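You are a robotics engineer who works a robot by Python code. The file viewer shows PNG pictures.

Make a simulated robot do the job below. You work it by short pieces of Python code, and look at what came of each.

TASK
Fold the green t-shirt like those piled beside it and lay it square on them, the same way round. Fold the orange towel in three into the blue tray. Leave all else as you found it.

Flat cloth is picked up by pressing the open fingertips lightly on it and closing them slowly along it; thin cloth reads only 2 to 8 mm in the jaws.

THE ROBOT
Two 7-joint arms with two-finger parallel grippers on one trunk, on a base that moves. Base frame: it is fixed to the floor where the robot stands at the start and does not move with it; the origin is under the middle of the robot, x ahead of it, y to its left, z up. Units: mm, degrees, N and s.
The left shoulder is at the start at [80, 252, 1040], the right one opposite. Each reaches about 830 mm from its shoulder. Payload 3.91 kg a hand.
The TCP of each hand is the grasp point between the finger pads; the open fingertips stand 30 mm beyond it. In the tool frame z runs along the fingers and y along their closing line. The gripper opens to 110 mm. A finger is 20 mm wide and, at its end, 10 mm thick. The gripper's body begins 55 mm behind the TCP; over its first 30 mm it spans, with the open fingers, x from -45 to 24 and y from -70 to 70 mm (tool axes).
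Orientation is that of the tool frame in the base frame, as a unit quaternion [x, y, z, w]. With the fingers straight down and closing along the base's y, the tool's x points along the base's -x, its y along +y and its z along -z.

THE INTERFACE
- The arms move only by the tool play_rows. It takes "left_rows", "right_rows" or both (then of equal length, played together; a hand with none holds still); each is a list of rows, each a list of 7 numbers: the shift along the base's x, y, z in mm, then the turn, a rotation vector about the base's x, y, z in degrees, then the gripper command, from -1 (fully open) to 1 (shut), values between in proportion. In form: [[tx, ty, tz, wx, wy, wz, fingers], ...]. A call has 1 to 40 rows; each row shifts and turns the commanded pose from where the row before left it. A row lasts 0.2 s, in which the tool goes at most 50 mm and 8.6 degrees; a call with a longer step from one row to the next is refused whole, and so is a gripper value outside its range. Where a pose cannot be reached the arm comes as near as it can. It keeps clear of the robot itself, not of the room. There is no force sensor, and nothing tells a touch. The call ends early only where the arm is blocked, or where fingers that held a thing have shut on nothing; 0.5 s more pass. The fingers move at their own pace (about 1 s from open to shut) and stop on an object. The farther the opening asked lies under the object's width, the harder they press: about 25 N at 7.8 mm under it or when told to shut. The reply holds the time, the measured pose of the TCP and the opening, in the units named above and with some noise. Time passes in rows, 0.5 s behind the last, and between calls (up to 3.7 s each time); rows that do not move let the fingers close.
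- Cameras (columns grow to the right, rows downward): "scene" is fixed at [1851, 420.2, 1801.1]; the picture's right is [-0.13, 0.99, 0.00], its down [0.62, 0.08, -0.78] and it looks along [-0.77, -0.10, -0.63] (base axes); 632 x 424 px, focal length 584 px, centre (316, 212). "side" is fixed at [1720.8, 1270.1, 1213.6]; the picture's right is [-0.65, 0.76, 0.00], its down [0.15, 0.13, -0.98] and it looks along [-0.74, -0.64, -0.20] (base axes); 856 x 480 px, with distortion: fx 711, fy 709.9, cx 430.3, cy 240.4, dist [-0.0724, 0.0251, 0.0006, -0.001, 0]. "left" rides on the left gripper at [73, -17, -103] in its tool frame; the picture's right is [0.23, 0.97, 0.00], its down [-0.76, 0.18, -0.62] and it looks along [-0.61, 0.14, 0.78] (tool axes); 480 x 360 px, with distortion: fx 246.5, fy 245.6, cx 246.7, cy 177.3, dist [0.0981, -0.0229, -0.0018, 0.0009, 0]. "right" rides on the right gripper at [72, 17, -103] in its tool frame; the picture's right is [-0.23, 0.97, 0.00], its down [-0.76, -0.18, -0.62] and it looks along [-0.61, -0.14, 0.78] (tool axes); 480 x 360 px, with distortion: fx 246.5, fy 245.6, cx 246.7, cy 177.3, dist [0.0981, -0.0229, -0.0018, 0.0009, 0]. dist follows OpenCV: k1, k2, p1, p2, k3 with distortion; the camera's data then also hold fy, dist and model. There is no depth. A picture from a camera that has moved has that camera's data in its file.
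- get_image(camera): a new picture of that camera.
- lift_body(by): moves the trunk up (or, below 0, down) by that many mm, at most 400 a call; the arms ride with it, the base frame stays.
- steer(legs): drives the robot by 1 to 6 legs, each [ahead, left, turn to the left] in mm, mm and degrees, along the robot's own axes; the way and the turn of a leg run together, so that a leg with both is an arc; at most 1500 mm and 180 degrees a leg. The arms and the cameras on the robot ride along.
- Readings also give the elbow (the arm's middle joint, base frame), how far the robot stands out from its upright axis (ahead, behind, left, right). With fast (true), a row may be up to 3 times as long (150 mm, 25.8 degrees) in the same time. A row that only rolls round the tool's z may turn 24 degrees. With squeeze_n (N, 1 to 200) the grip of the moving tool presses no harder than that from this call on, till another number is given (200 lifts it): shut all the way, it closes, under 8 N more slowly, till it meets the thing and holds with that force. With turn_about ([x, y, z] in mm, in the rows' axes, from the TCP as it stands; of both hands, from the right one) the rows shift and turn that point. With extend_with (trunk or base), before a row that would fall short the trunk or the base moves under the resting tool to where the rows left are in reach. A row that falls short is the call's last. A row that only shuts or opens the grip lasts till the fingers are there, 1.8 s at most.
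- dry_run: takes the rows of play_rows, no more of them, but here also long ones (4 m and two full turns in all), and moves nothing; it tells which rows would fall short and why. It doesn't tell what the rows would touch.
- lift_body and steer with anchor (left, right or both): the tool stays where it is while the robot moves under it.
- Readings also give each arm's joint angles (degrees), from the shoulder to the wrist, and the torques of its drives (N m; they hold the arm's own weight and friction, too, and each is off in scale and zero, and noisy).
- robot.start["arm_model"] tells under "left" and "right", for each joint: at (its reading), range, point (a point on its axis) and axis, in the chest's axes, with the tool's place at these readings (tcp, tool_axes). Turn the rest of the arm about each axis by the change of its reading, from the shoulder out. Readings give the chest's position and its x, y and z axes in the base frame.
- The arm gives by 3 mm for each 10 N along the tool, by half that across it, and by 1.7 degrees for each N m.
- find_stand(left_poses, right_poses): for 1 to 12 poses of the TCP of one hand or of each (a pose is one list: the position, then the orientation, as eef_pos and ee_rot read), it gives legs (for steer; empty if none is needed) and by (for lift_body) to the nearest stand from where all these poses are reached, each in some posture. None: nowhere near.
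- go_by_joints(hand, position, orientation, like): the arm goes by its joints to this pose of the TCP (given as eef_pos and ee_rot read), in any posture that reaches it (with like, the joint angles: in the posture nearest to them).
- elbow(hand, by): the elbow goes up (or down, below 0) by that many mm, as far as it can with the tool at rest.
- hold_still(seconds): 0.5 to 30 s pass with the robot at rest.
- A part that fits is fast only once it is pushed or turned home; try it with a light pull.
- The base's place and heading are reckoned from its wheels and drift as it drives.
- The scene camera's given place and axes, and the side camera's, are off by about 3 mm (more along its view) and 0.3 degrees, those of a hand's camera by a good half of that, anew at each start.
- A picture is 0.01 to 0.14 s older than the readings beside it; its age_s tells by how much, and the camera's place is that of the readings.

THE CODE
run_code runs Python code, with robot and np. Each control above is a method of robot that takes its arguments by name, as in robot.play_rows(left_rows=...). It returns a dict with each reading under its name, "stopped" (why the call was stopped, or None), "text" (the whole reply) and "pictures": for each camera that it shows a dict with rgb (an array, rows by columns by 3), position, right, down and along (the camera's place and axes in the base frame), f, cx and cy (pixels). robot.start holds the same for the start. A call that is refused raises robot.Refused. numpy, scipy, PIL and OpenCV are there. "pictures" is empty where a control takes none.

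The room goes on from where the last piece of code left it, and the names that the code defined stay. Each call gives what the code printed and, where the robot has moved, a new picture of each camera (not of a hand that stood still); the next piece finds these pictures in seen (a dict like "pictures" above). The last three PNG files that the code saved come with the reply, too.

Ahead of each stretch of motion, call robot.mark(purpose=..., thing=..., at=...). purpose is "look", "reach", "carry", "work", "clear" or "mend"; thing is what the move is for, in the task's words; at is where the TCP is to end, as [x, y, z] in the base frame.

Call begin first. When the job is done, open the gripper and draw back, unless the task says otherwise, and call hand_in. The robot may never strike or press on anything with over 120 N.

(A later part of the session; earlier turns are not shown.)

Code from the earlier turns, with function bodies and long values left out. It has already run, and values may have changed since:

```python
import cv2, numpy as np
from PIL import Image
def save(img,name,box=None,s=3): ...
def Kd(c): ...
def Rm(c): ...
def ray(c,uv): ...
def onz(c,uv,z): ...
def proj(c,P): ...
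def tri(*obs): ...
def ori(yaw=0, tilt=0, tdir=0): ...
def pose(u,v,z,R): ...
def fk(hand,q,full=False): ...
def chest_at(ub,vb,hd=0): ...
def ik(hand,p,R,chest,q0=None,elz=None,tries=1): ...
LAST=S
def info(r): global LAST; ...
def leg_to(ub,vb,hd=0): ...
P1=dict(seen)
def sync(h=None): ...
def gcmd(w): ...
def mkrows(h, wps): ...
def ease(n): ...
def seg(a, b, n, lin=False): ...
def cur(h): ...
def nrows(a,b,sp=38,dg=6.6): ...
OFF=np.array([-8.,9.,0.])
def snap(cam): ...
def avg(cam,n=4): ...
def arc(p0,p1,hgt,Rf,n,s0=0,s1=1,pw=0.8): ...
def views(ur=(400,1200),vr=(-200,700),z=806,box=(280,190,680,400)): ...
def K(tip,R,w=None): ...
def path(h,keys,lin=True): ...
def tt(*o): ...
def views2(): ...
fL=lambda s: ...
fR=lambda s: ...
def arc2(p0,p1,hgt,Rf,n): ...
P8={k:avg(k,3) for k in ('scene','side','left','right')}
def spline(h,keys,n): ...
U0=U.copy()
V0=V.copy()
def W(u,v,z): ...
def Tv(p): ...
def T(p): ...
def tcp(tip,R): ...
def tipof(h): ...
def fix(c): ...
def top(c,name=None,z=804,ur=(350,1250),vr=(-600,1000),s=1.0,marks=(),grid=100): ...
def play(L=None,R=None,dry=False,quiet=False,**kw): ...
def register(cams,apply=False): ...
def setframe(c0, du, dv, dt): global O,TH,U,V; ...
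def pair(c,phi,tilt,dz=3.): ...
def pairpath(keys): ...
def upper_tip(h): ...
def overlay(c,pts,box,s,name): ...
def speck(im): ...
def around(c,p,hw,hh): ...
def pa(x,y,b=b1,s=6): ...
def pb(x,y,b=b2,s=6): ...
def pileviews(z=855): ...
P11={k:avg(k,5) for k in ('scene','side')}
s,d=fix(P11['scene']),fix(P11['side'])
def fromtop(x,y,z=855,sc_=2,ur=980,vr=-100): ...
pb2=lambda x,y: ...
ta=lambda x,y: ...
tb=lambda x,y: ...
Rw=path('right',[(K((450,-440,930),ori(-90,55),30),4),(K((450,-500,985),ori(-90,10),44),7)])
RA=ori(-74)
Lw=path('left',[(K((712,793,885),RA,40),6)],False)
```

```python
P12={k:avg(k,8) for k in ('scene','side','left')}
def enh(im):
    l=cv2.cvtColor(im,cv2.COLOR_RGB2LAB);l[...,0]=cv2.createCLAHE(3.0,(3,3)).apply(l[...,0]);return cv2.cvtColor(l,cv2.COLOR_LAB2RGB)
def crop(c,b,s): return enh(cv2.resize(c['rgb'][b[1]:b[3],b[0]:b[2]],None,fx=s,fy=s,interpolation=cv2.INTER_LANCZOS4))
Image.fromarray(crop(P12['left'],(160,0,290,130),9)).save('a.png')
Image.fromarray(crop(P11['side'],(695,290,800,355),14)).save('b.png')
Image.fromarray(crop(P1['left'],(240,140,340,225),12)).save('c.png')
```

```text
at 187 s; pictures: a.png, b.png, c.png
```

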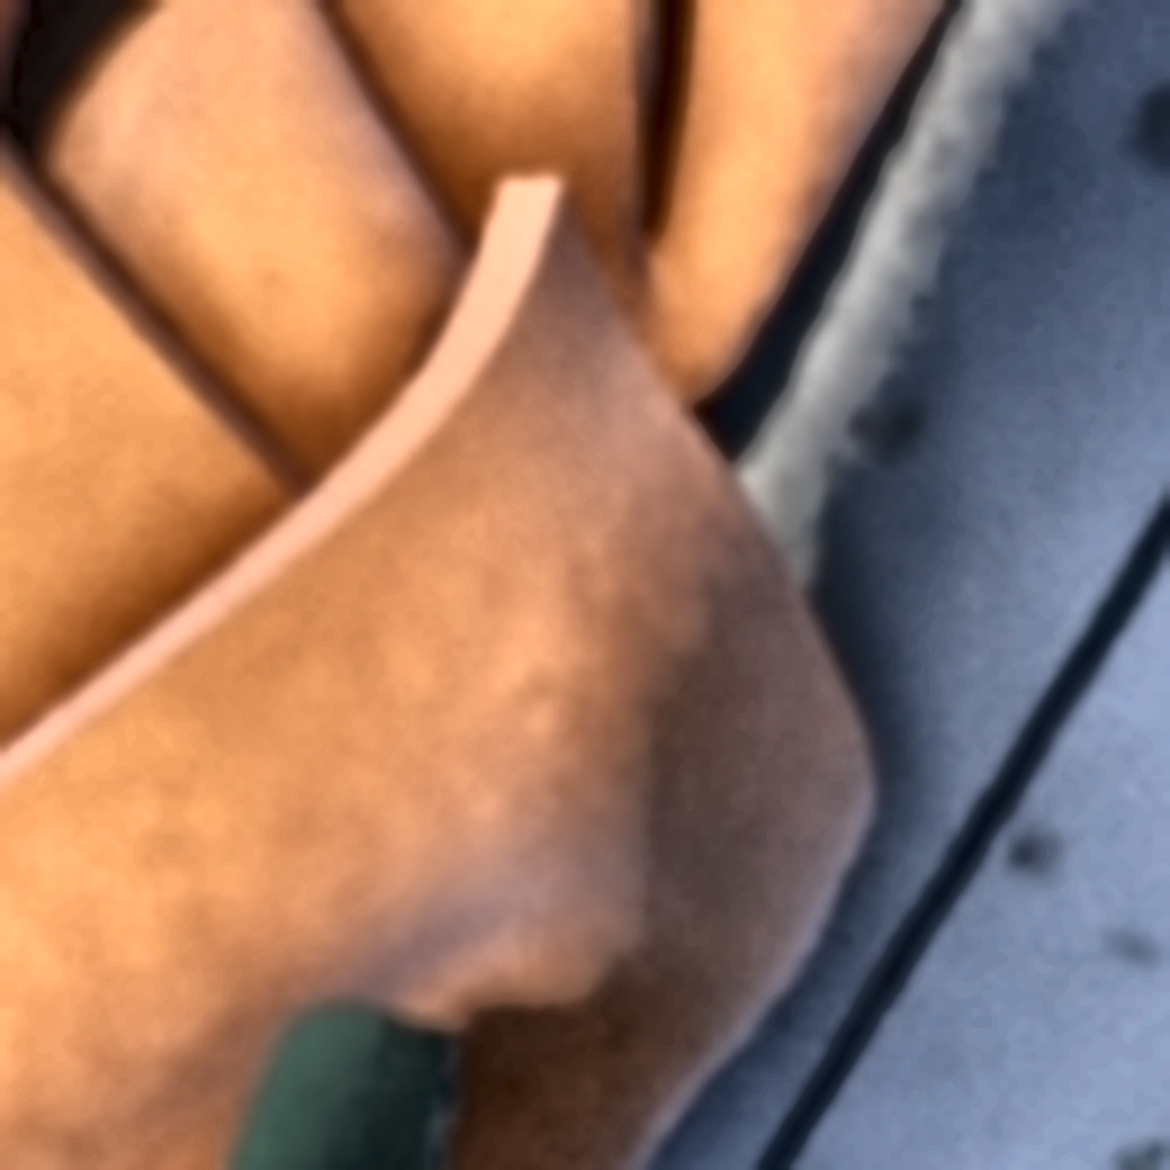

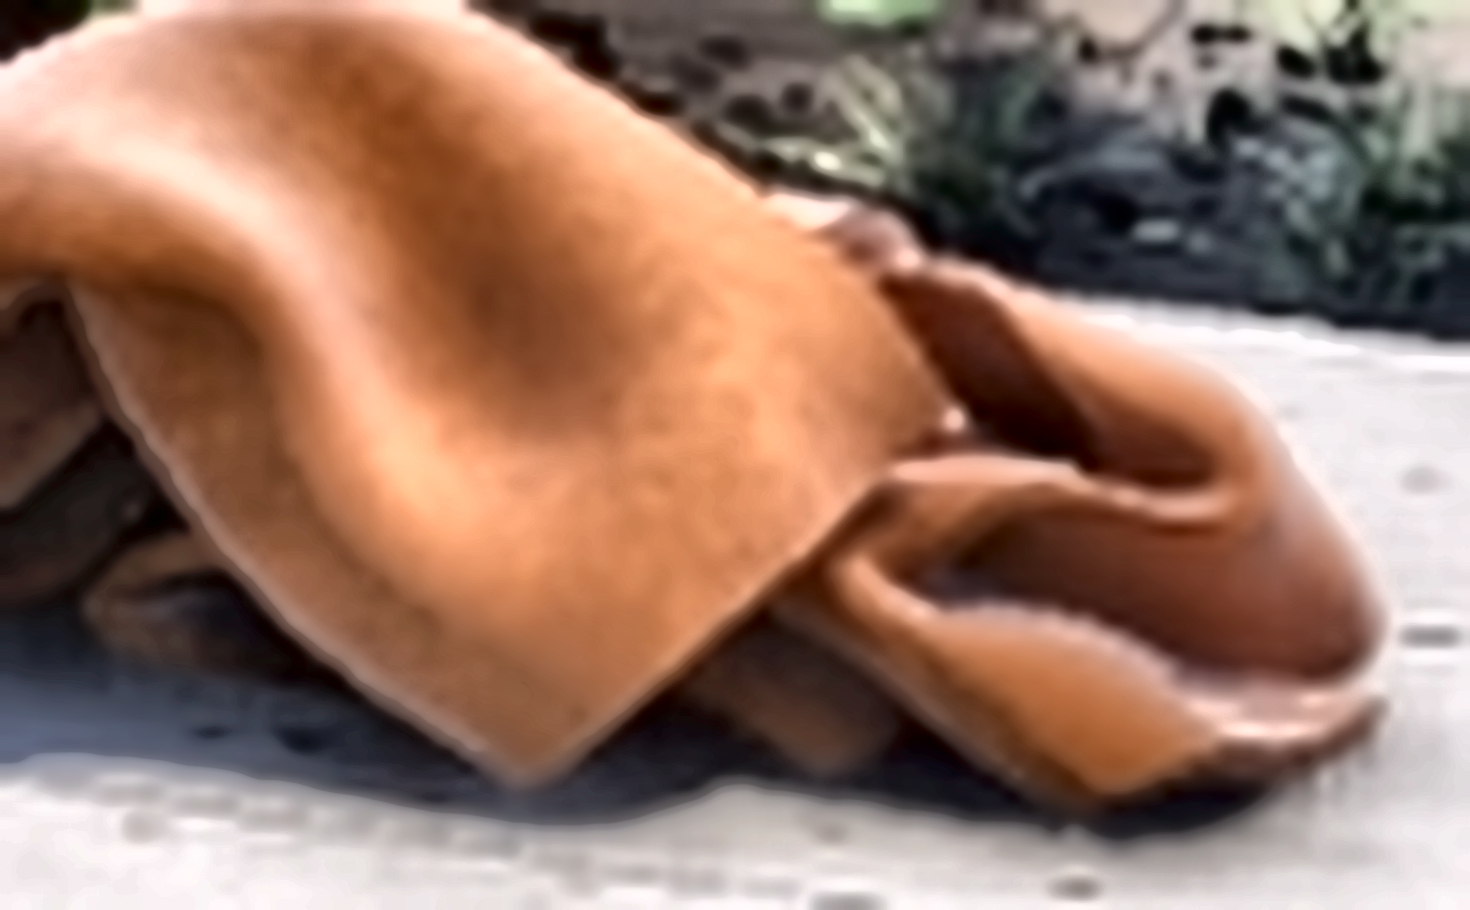

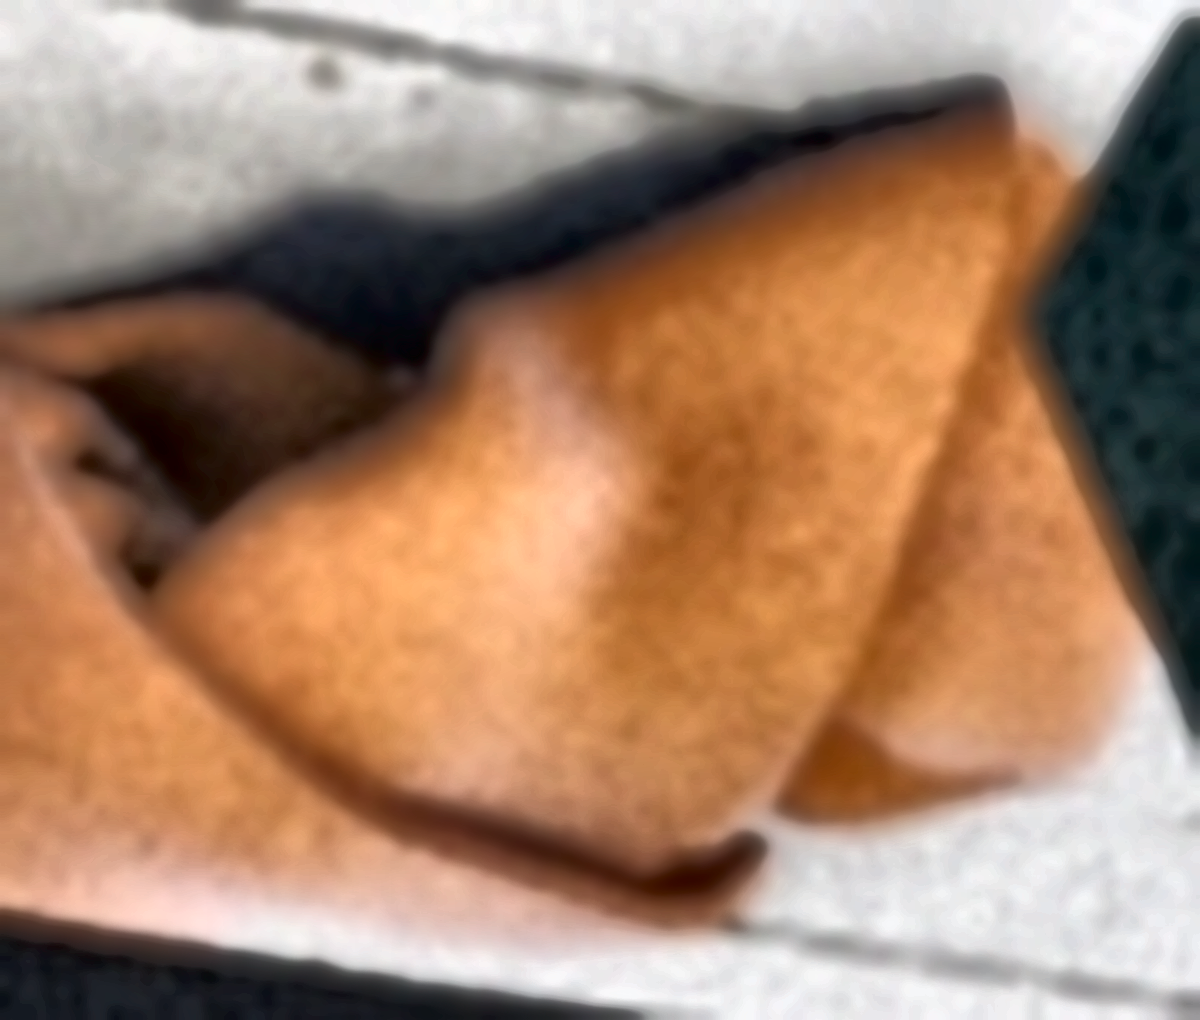

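```python
s,d,l=fix(P11['scene']),fix(P11['side']),P12['left']
def oldcam(c):
    c=dict(c);c['position']=np.array(c['position'])-(OFF[0]*U0+OFF[1]*V0);return fix(c)
l1=oldcam(P1['left'])
ha=lambda x,y:(160+x/9-.5,y/9-.5);sb=lambda x,y:(695+x/14-.5,290+y/14-.5);pc=lambda x,y:(240+x/12-.5,140+y/12-.5)
print('P',tt((l,ha(532,178)),(d,sb(958,425))),tt((l,ha(532,178)),(l1,pc(755,838))))
print('A',tt((l,ha(872,790)),(d,sb(528,785))))
def curve(pix,c2,poly):
    poly=np.array(poly,float);dense=np.concatenate([np.linspace(a,b,60) for a,b in zip(poly[:-1],poly[1:])])
    for uv in pix:
        best=min(((np.min(np.linalg.norm(dense-proj(c2,onz(l,uv,z))[0],axis=1)),z) for z in np.arange(820,895,1.)))
        print('  ',T(onz(l,uv,best[1])).round(),round(best[0],1))
pix=[ha(505,270),ha(450,375),ha(330,495),ha(180,625),ha(0,765)]
curve(pix,d,[sb(958,415),sb(880,285),sb(760,195),sb(600,70),sb(480,10)])
curve(pix,l1,[pc(755,838),pc(700,900),pc(640,900),pc(400,820),pc(160,620),pc(20,400)])
print('lower layer: valley',tt((l,ha(640,250)),(d,sb(890,470))))
```

```text
P (array([671.7, 834.6, 845.4]), [[1.7, -4.2], [-1.3, -0.4]]) (array([671. , 831.6, 836.3]), [[-0.2, -1.4], [-0.4, 0.1]])
A (array([718.3, 797.4, 806.3]), [[-1.3, 2.6], [1.4, 0.5]])
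   [672. 829. 858.] 0.2
   [672. 824. 863.] 0.1
   [668. 815. 868.] 0.3
   [663. 805. 873.] 0.3
   [657. 794. 878.] 0.1
   [672. 827. 843.] 0.2
   [671. 820. 849.] 0.2
   [667. 811. 855.] 0.2
   [662. 800. 859.] 0.2
   [655. 787. 864.] 0.2
lower layer: valley (array([679.5, 830.8, 840.5]), [[-0.6, 1.4], [0.6, 0.1]])
at 187 s; pictures: none, as the robot has not moved
```

```python
RP=ori(-90,20,0)
Lw=path('left',[(K((668,817,872),RP,28),5),(K((678,817,837),RP,28),4)],False)
if play(L=Lw,dry=True):
    robot.mark(purpose='reach',thing='orange towel',at=W(*Lw[-1][0]).tolist())
    play(L=Lw,quiet=True)
    save(avg('left',2)['rgb'],'a.png',(140,20,340,200),5)
    save(avg('side',2)['rgb'],'b.png',(640,260,805,360),8)
```

```text
dry: every row is in reach {'left_rows': (15.2, 6.3, 9)}
  err left [ 0.  -0.6  0.3] 0.2 w 26.9
at 189 s; pictures: scene, left, side, a.png, b.png
```

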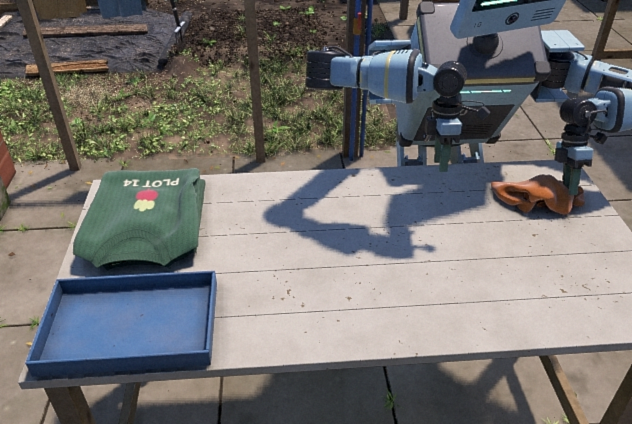

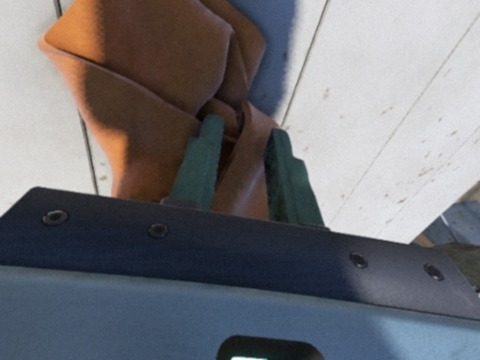

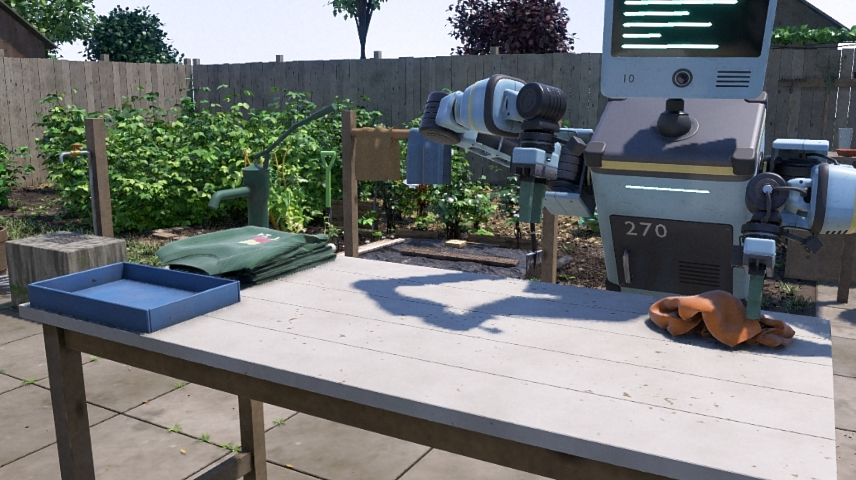

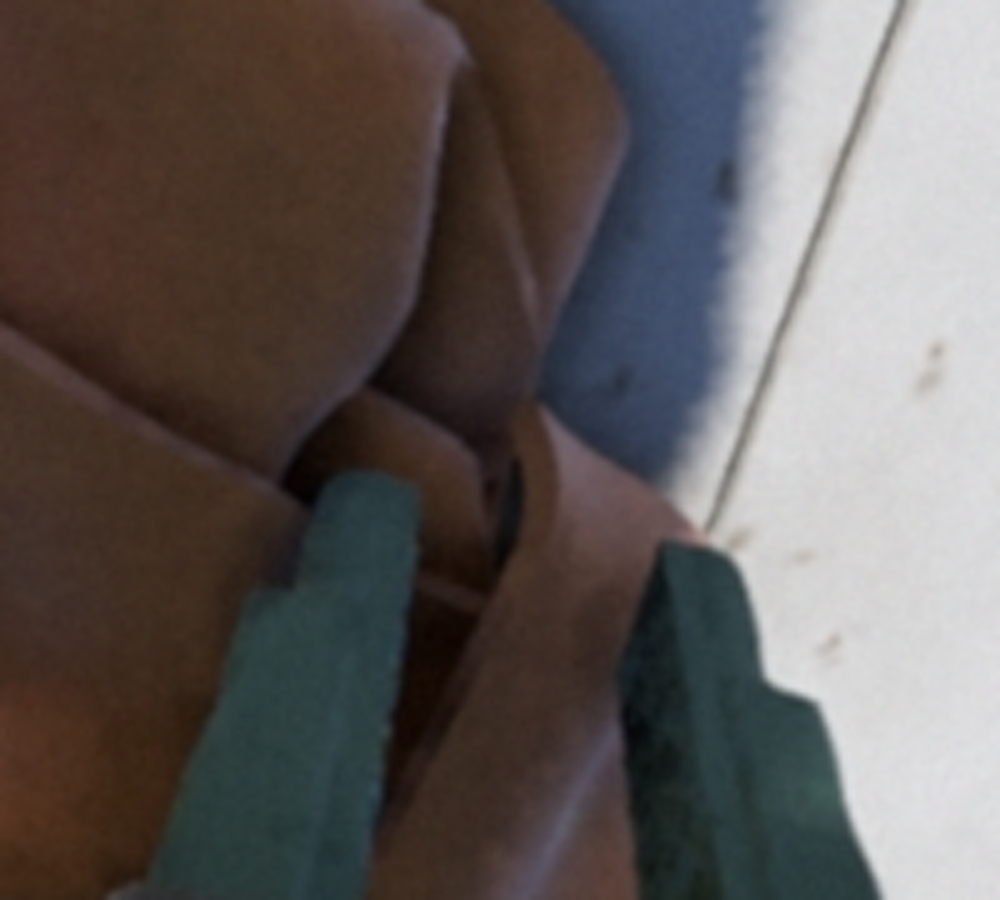

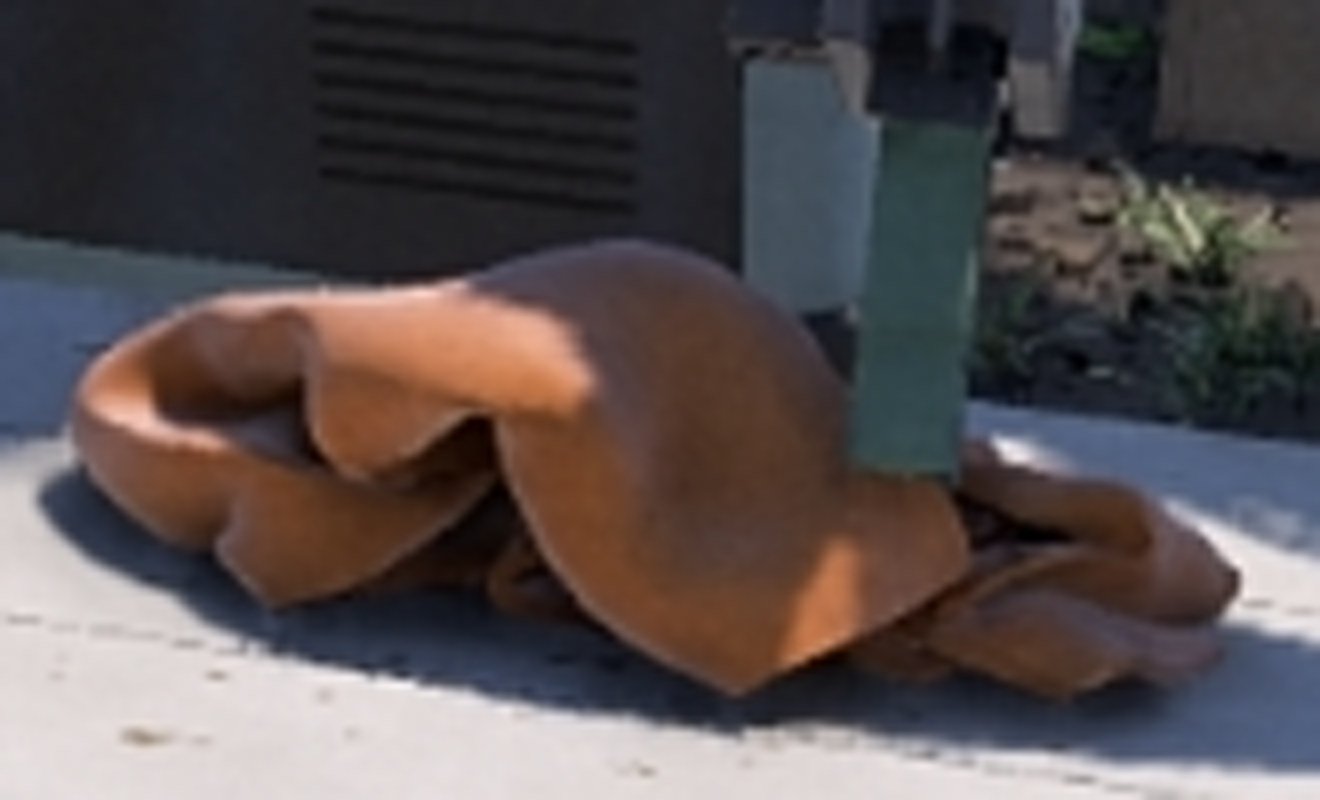

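```python
l,d=avg('left',2),fix(avg('side',2))
print('P',tt((l,(245.5,99.5)),(d,(760.5,330.1))))
print('edge',tt((l,(249,124)),(d,(757.5,320))))
Lw=path('left',[(K((686,817,833),RP,28),2),(K((690,816,819),RP,28),3)])
play(L=Lw,quiet=True)
save(cv2.convertScaleAbs(avg('left',2)['rgb'],alpha=1.5),'a.png',(140,20,340,200),5)
save(avg('side',2)['rgb'],'b.png',(640,260,805,360),8)
```

```text
P (array([676.9, 834.8, 828.1]), [[0.0, -0.2], [-0.0, -0.1]])
edge (array([674.7, 828.2, 844.6]), [[0.1, -0.6], [-0.1, -0.1]])
  err left [-1.4 -1.   5.3] 0.1 w 26.9
at 190 s; pictures: scene, left, side, a.png, b.png
```

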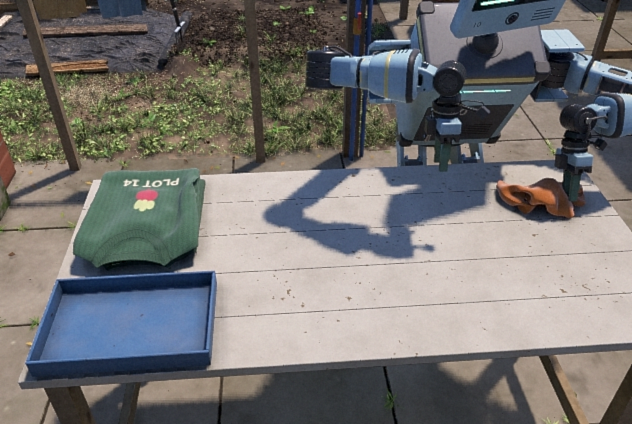

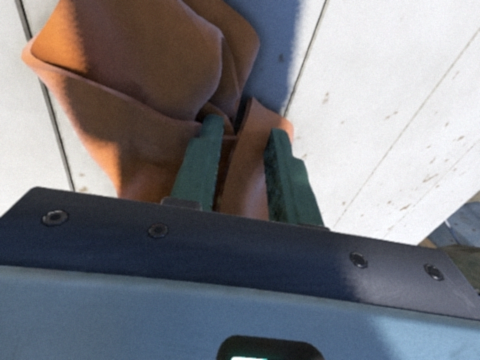

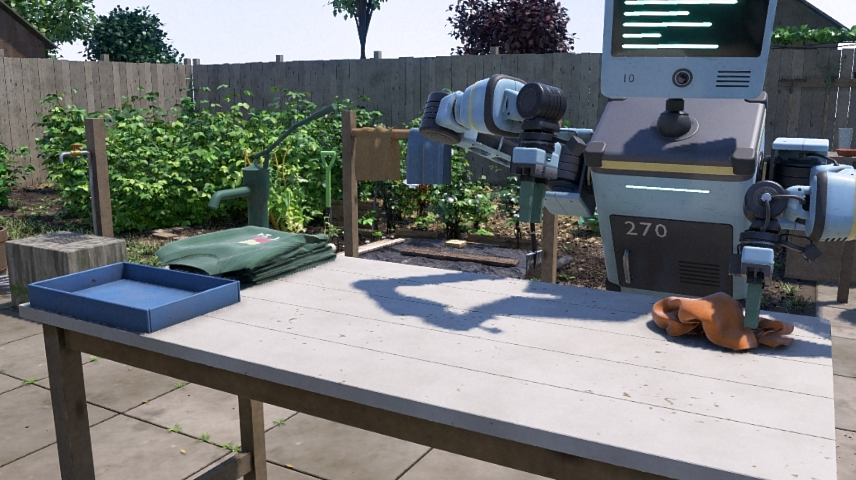

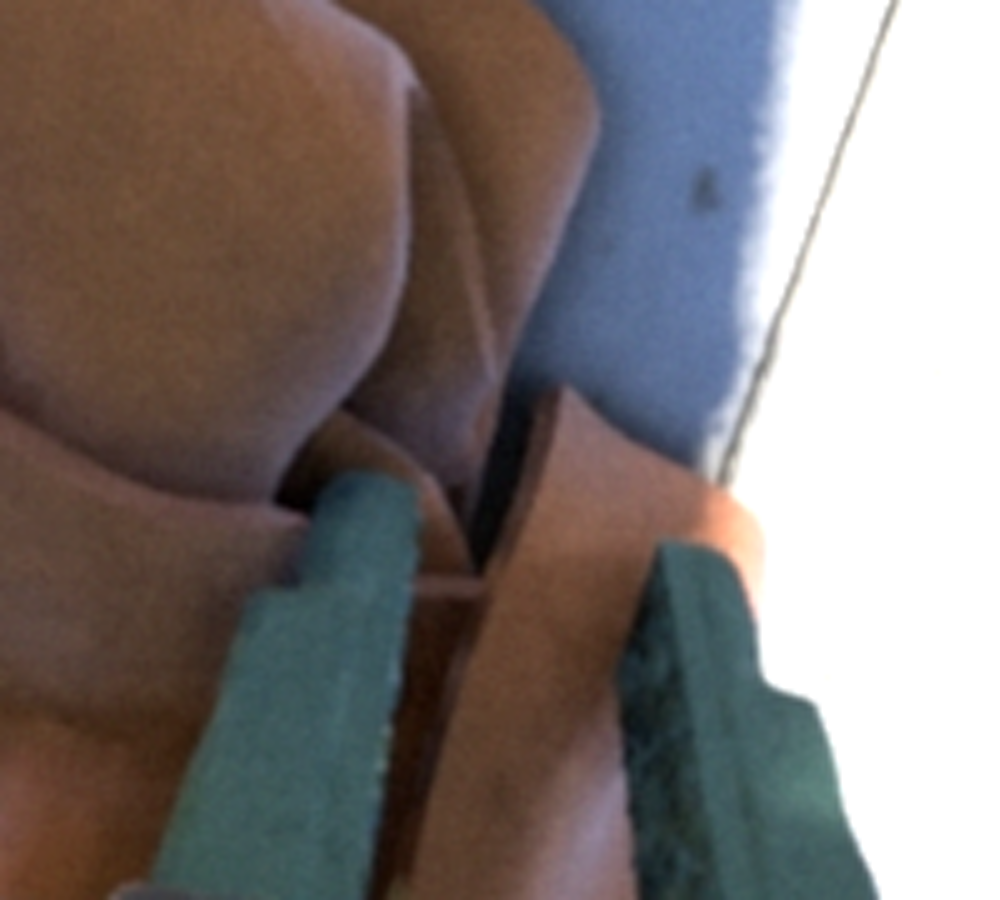

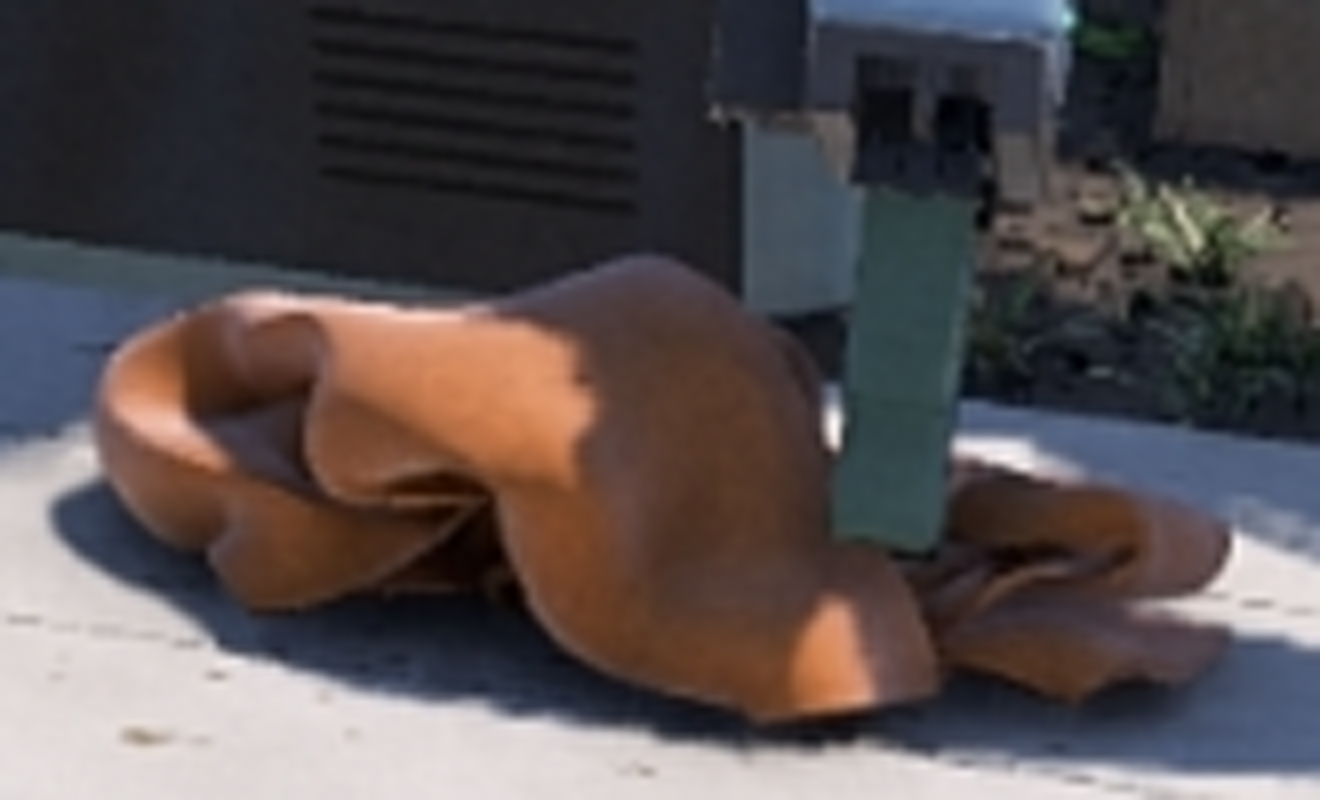

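```python
sc=fix(avg('scene',4)); sd=fix(avg('side',4)); lc=avg('left',4); rc=avg('right',4)
Image.fromarray(np.hstack([cv2.resize(lc['rgb'],None,fx=2,fy=2,interpolation=cv2.INTER_CUBIC),cv2.resize(rc['rgb'],None,fx=2,fy=2,interpolation=cv2.INTER_CUBIC)])).save('a.png')
save(sd['rgb'],'b.png',(600,220,856,400),6)
save(sc['rgb'],'c.png',None,2.4)
print(tipof('left'),tipof('right'))
```

```text
[690. 816. 819.] [730.40271738 427.82150166 984.43158302]
at 190 s; pictures: a.png, b.png, c.png
```

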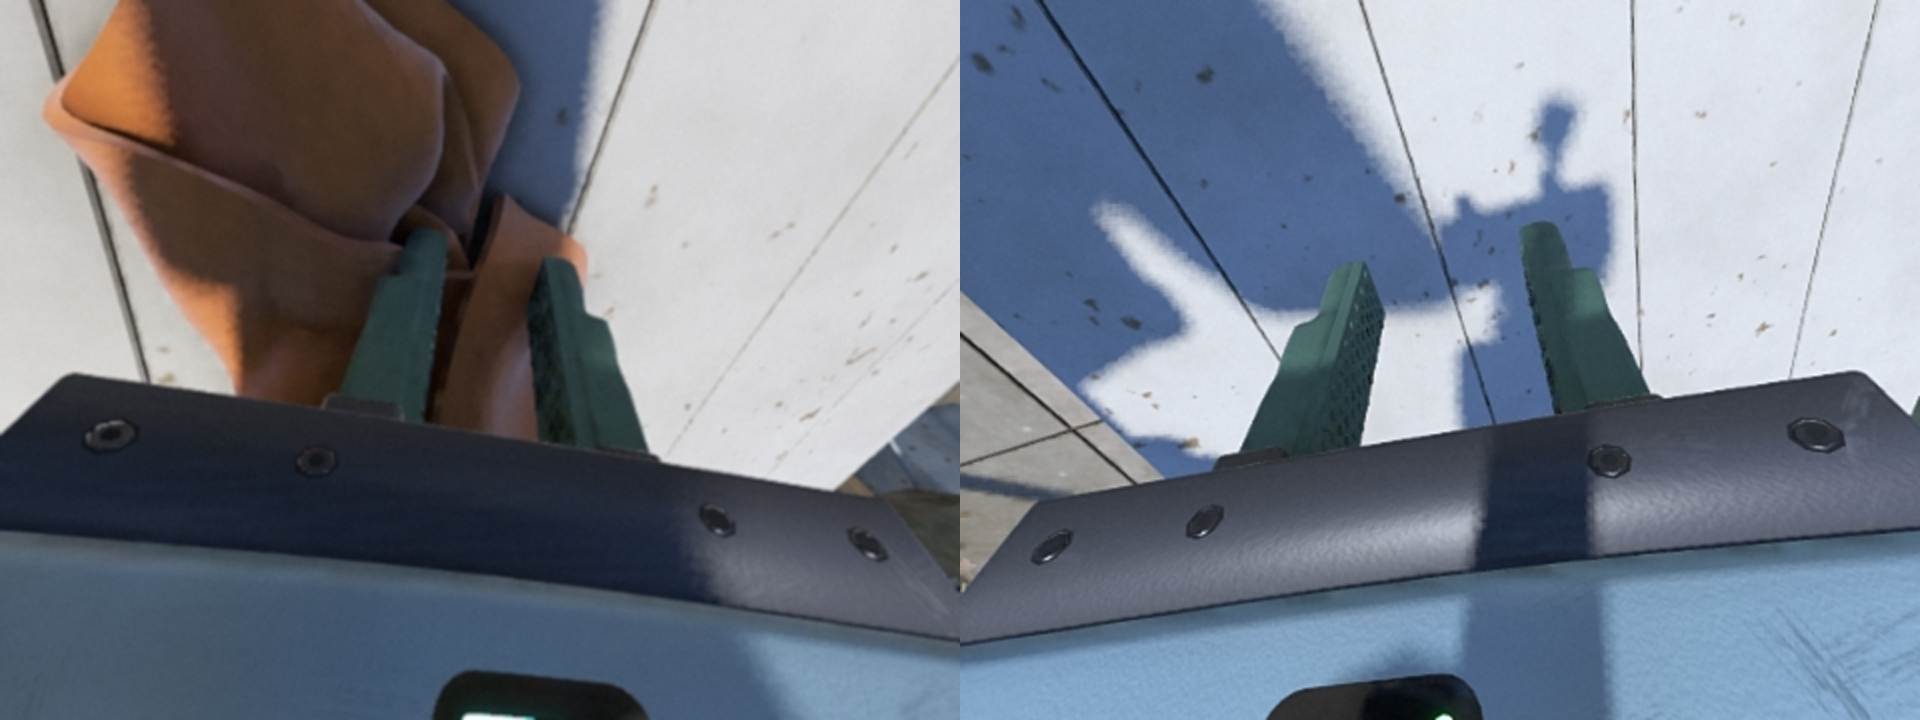

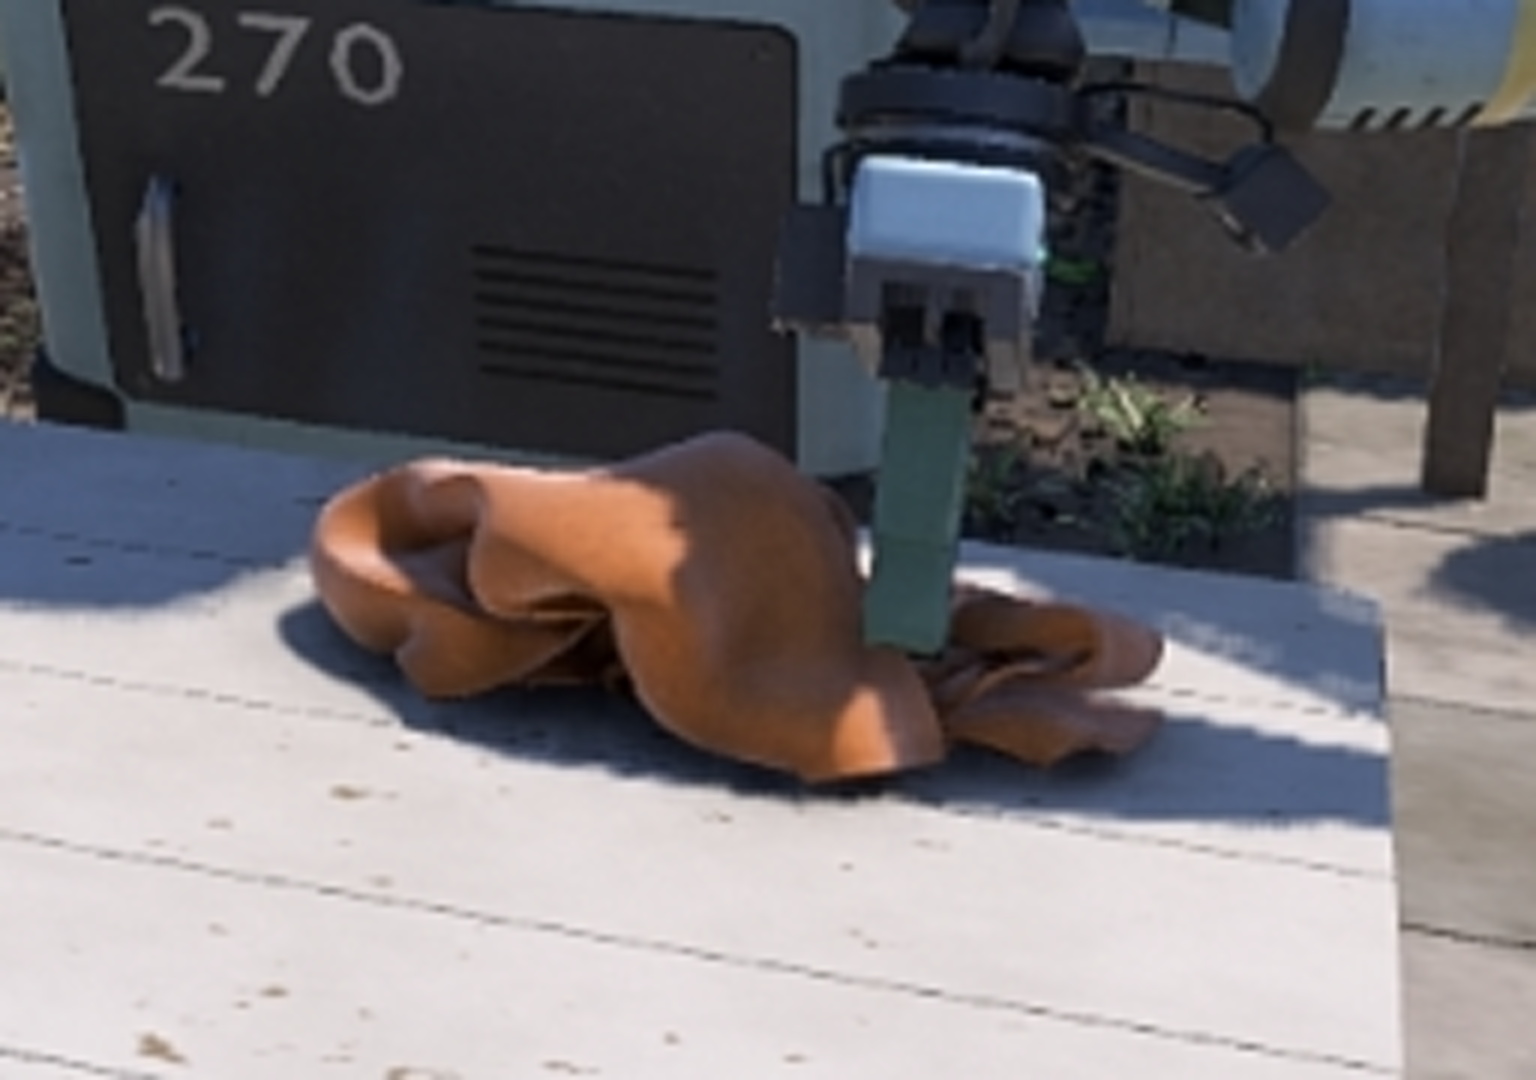

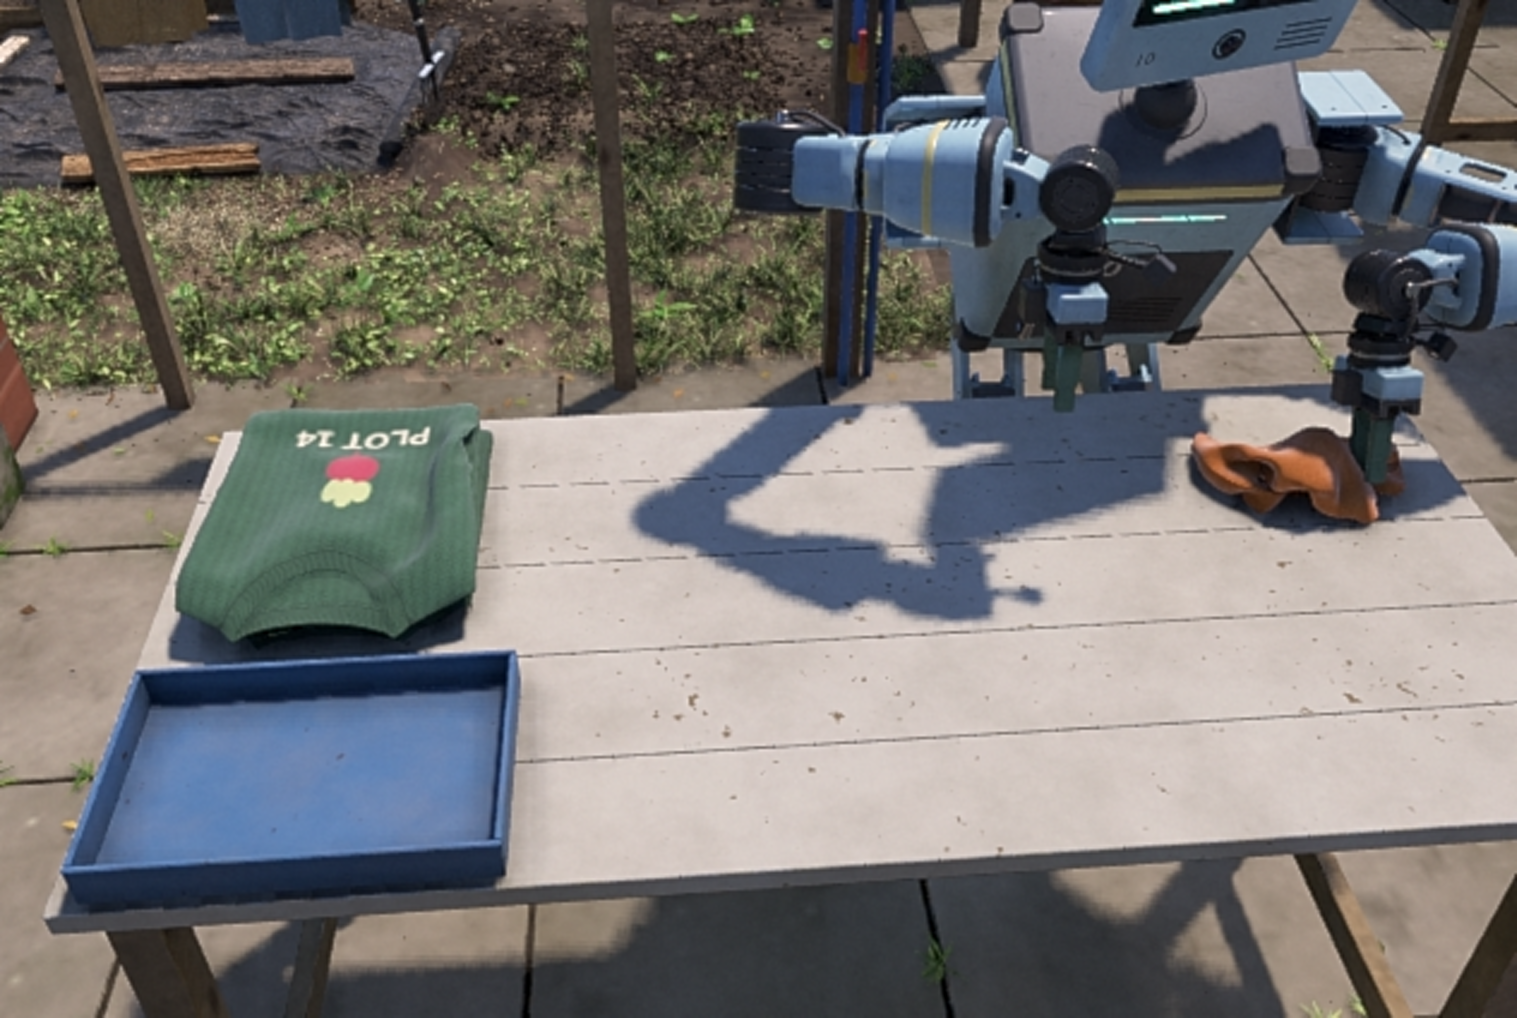

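```python
Image.fromarray(crop(lc,(150,40,350,230),6)).save('a.png')
Image.fromarray(crop(sd,(700,290,810,365),12)).save('b.png')
print(tt((lc,(252,97)),(sd,(757,346))))
print(tt((lc,(291,122)),(sd,(735,350))))
print(tt((lc,(286,118)),(sd,(735,350))))
```

```text
(array([695.8, 832.2, 805.4]), [[0.2, -1.1], [-0.3, -0.2]])
(array([734.9, 807.2, 802.8]), [[-1.6, 8.4], [3.5, 2.1]])
(array([730.9, 808. , 801. ]), [[-1.8, 10.1], [4.2, 2.5]])
at 190 s; pictures: a.png, b.png
```

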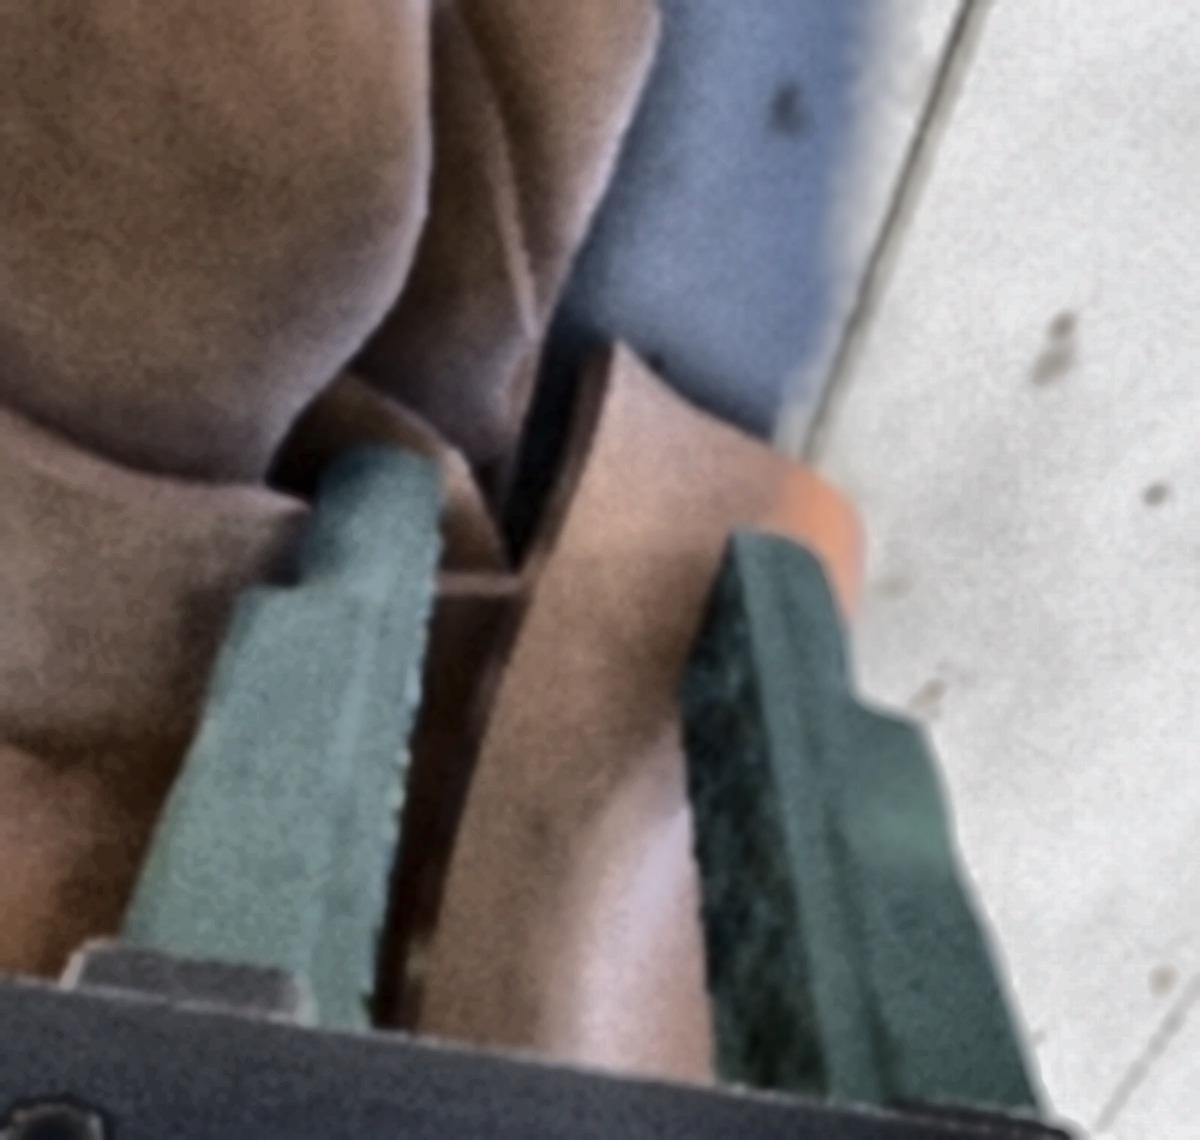

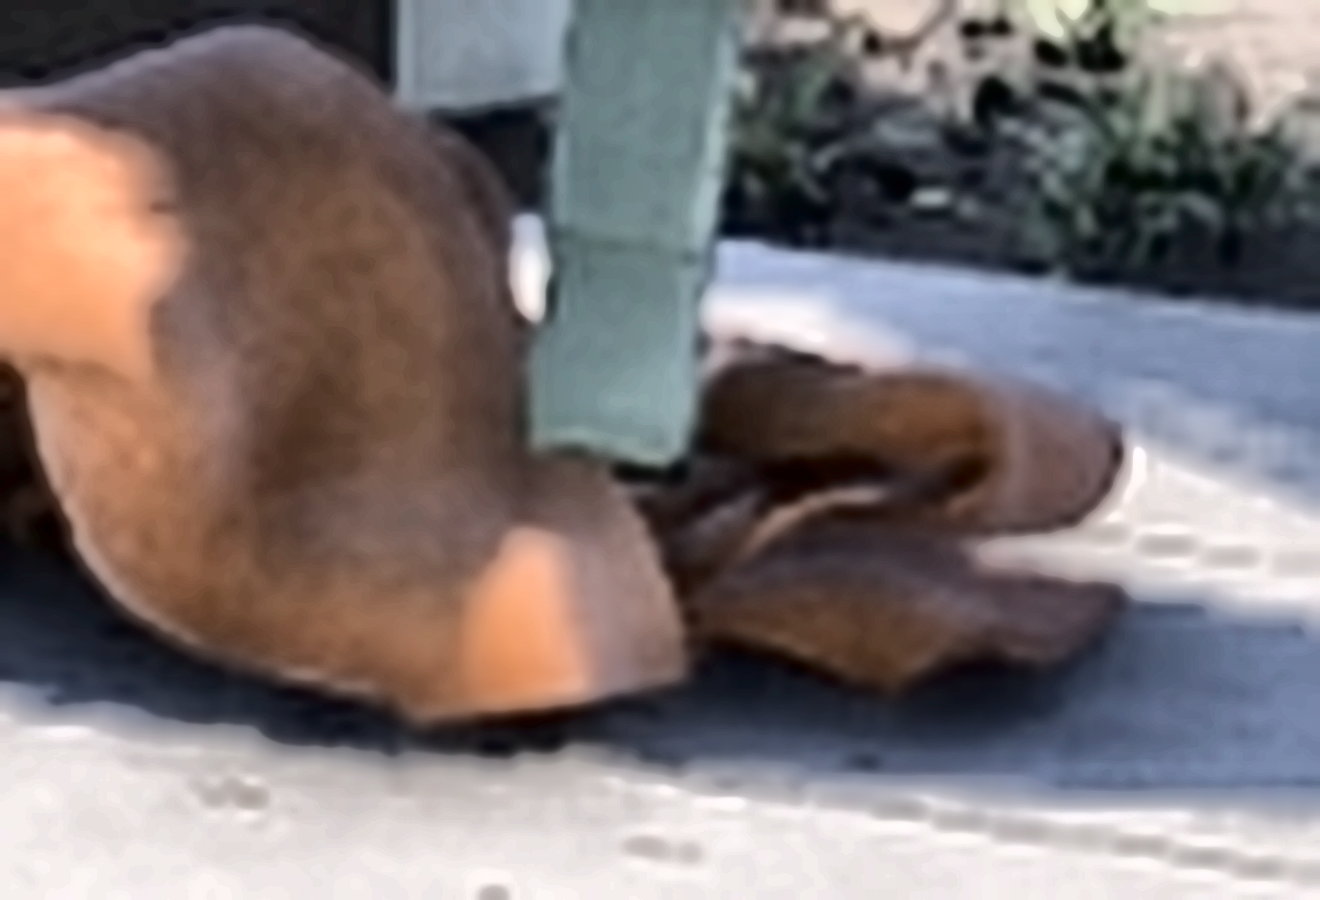

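```python
for px in [(236.7,135),(240.8,95),(260,43),(252,97),(293,130)]:
    print(px,[T(onz(lc,px,z)).round(0) for z in (803,810,820)])
L=spline('left',[K((706,815,827),ori(-90,12,0),44),K((721,815,817),ori(-90,2,0),46),K((724,815,798),ori(-90,-4,0),46)],9)
if play(L=L,dry=True):
    robot.mark(purpose='reach',thing='corner of the orange towel',at=W(724,815,828).tolist())
    play(L=L)
    lc=avg('left',3);sd=fix(avg('side',3))
    Image.fromarray(crop(lc,(130,20,370,230),5)).save('a.png')
    Image.fromarray(crop(sd,(680,280,810,370),10)).save('b.png')
```

```text
(236.7, 135) [array([693., 802., 803.]), array([689., 807., 810.]), array([685., 813., 820.])]
(240.8, 95) [array([689., 831., 803.]), array([686., 834., 810.]), array([682., 838., 820.])]
(260, 43) [array([694., 861., 803.]), array([691., 862., 810.]), array([686., 864., 820.])]
(252, 97) [array([697., 831., 803.]), array([694., 833., 810.]), array([689., 837., 820.])]
(293, 130) [array([738., 808., 803.]), array([732., 812., 810.]), array([725., 817., 820.])]
dry: every row is in reach {'left_rows': (9.7, 4.2, 9)}
stopped: None | base u,v,hd [251.1 618.8] -1.2 | chest [ 308.  616. 1055.] t 192.6
  left [725.1 813.8 840.3] w 46.8 q [120, 46, -89, 110, 93, -92, -25] elb [588.0, 1081.0, 1031.0] tq [5.95, 0.11, 0.52, -1.55, -2.15, 1.37, 0.23]
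  right [ 723.7  427.5 1014.6] w 44.0 q [152, 42, -97, 112, -75, 90, -20] elb [552.0, 157.0, 1168.0] tq [15.68, -3.1, 6.98, -2.55, -0.18, -0.05, 0.16]
  err left [-1.  -1.2 12.4] 1.4 w 46.8
at 193 s; pictures: scene, left, side, a.png, b.png
```

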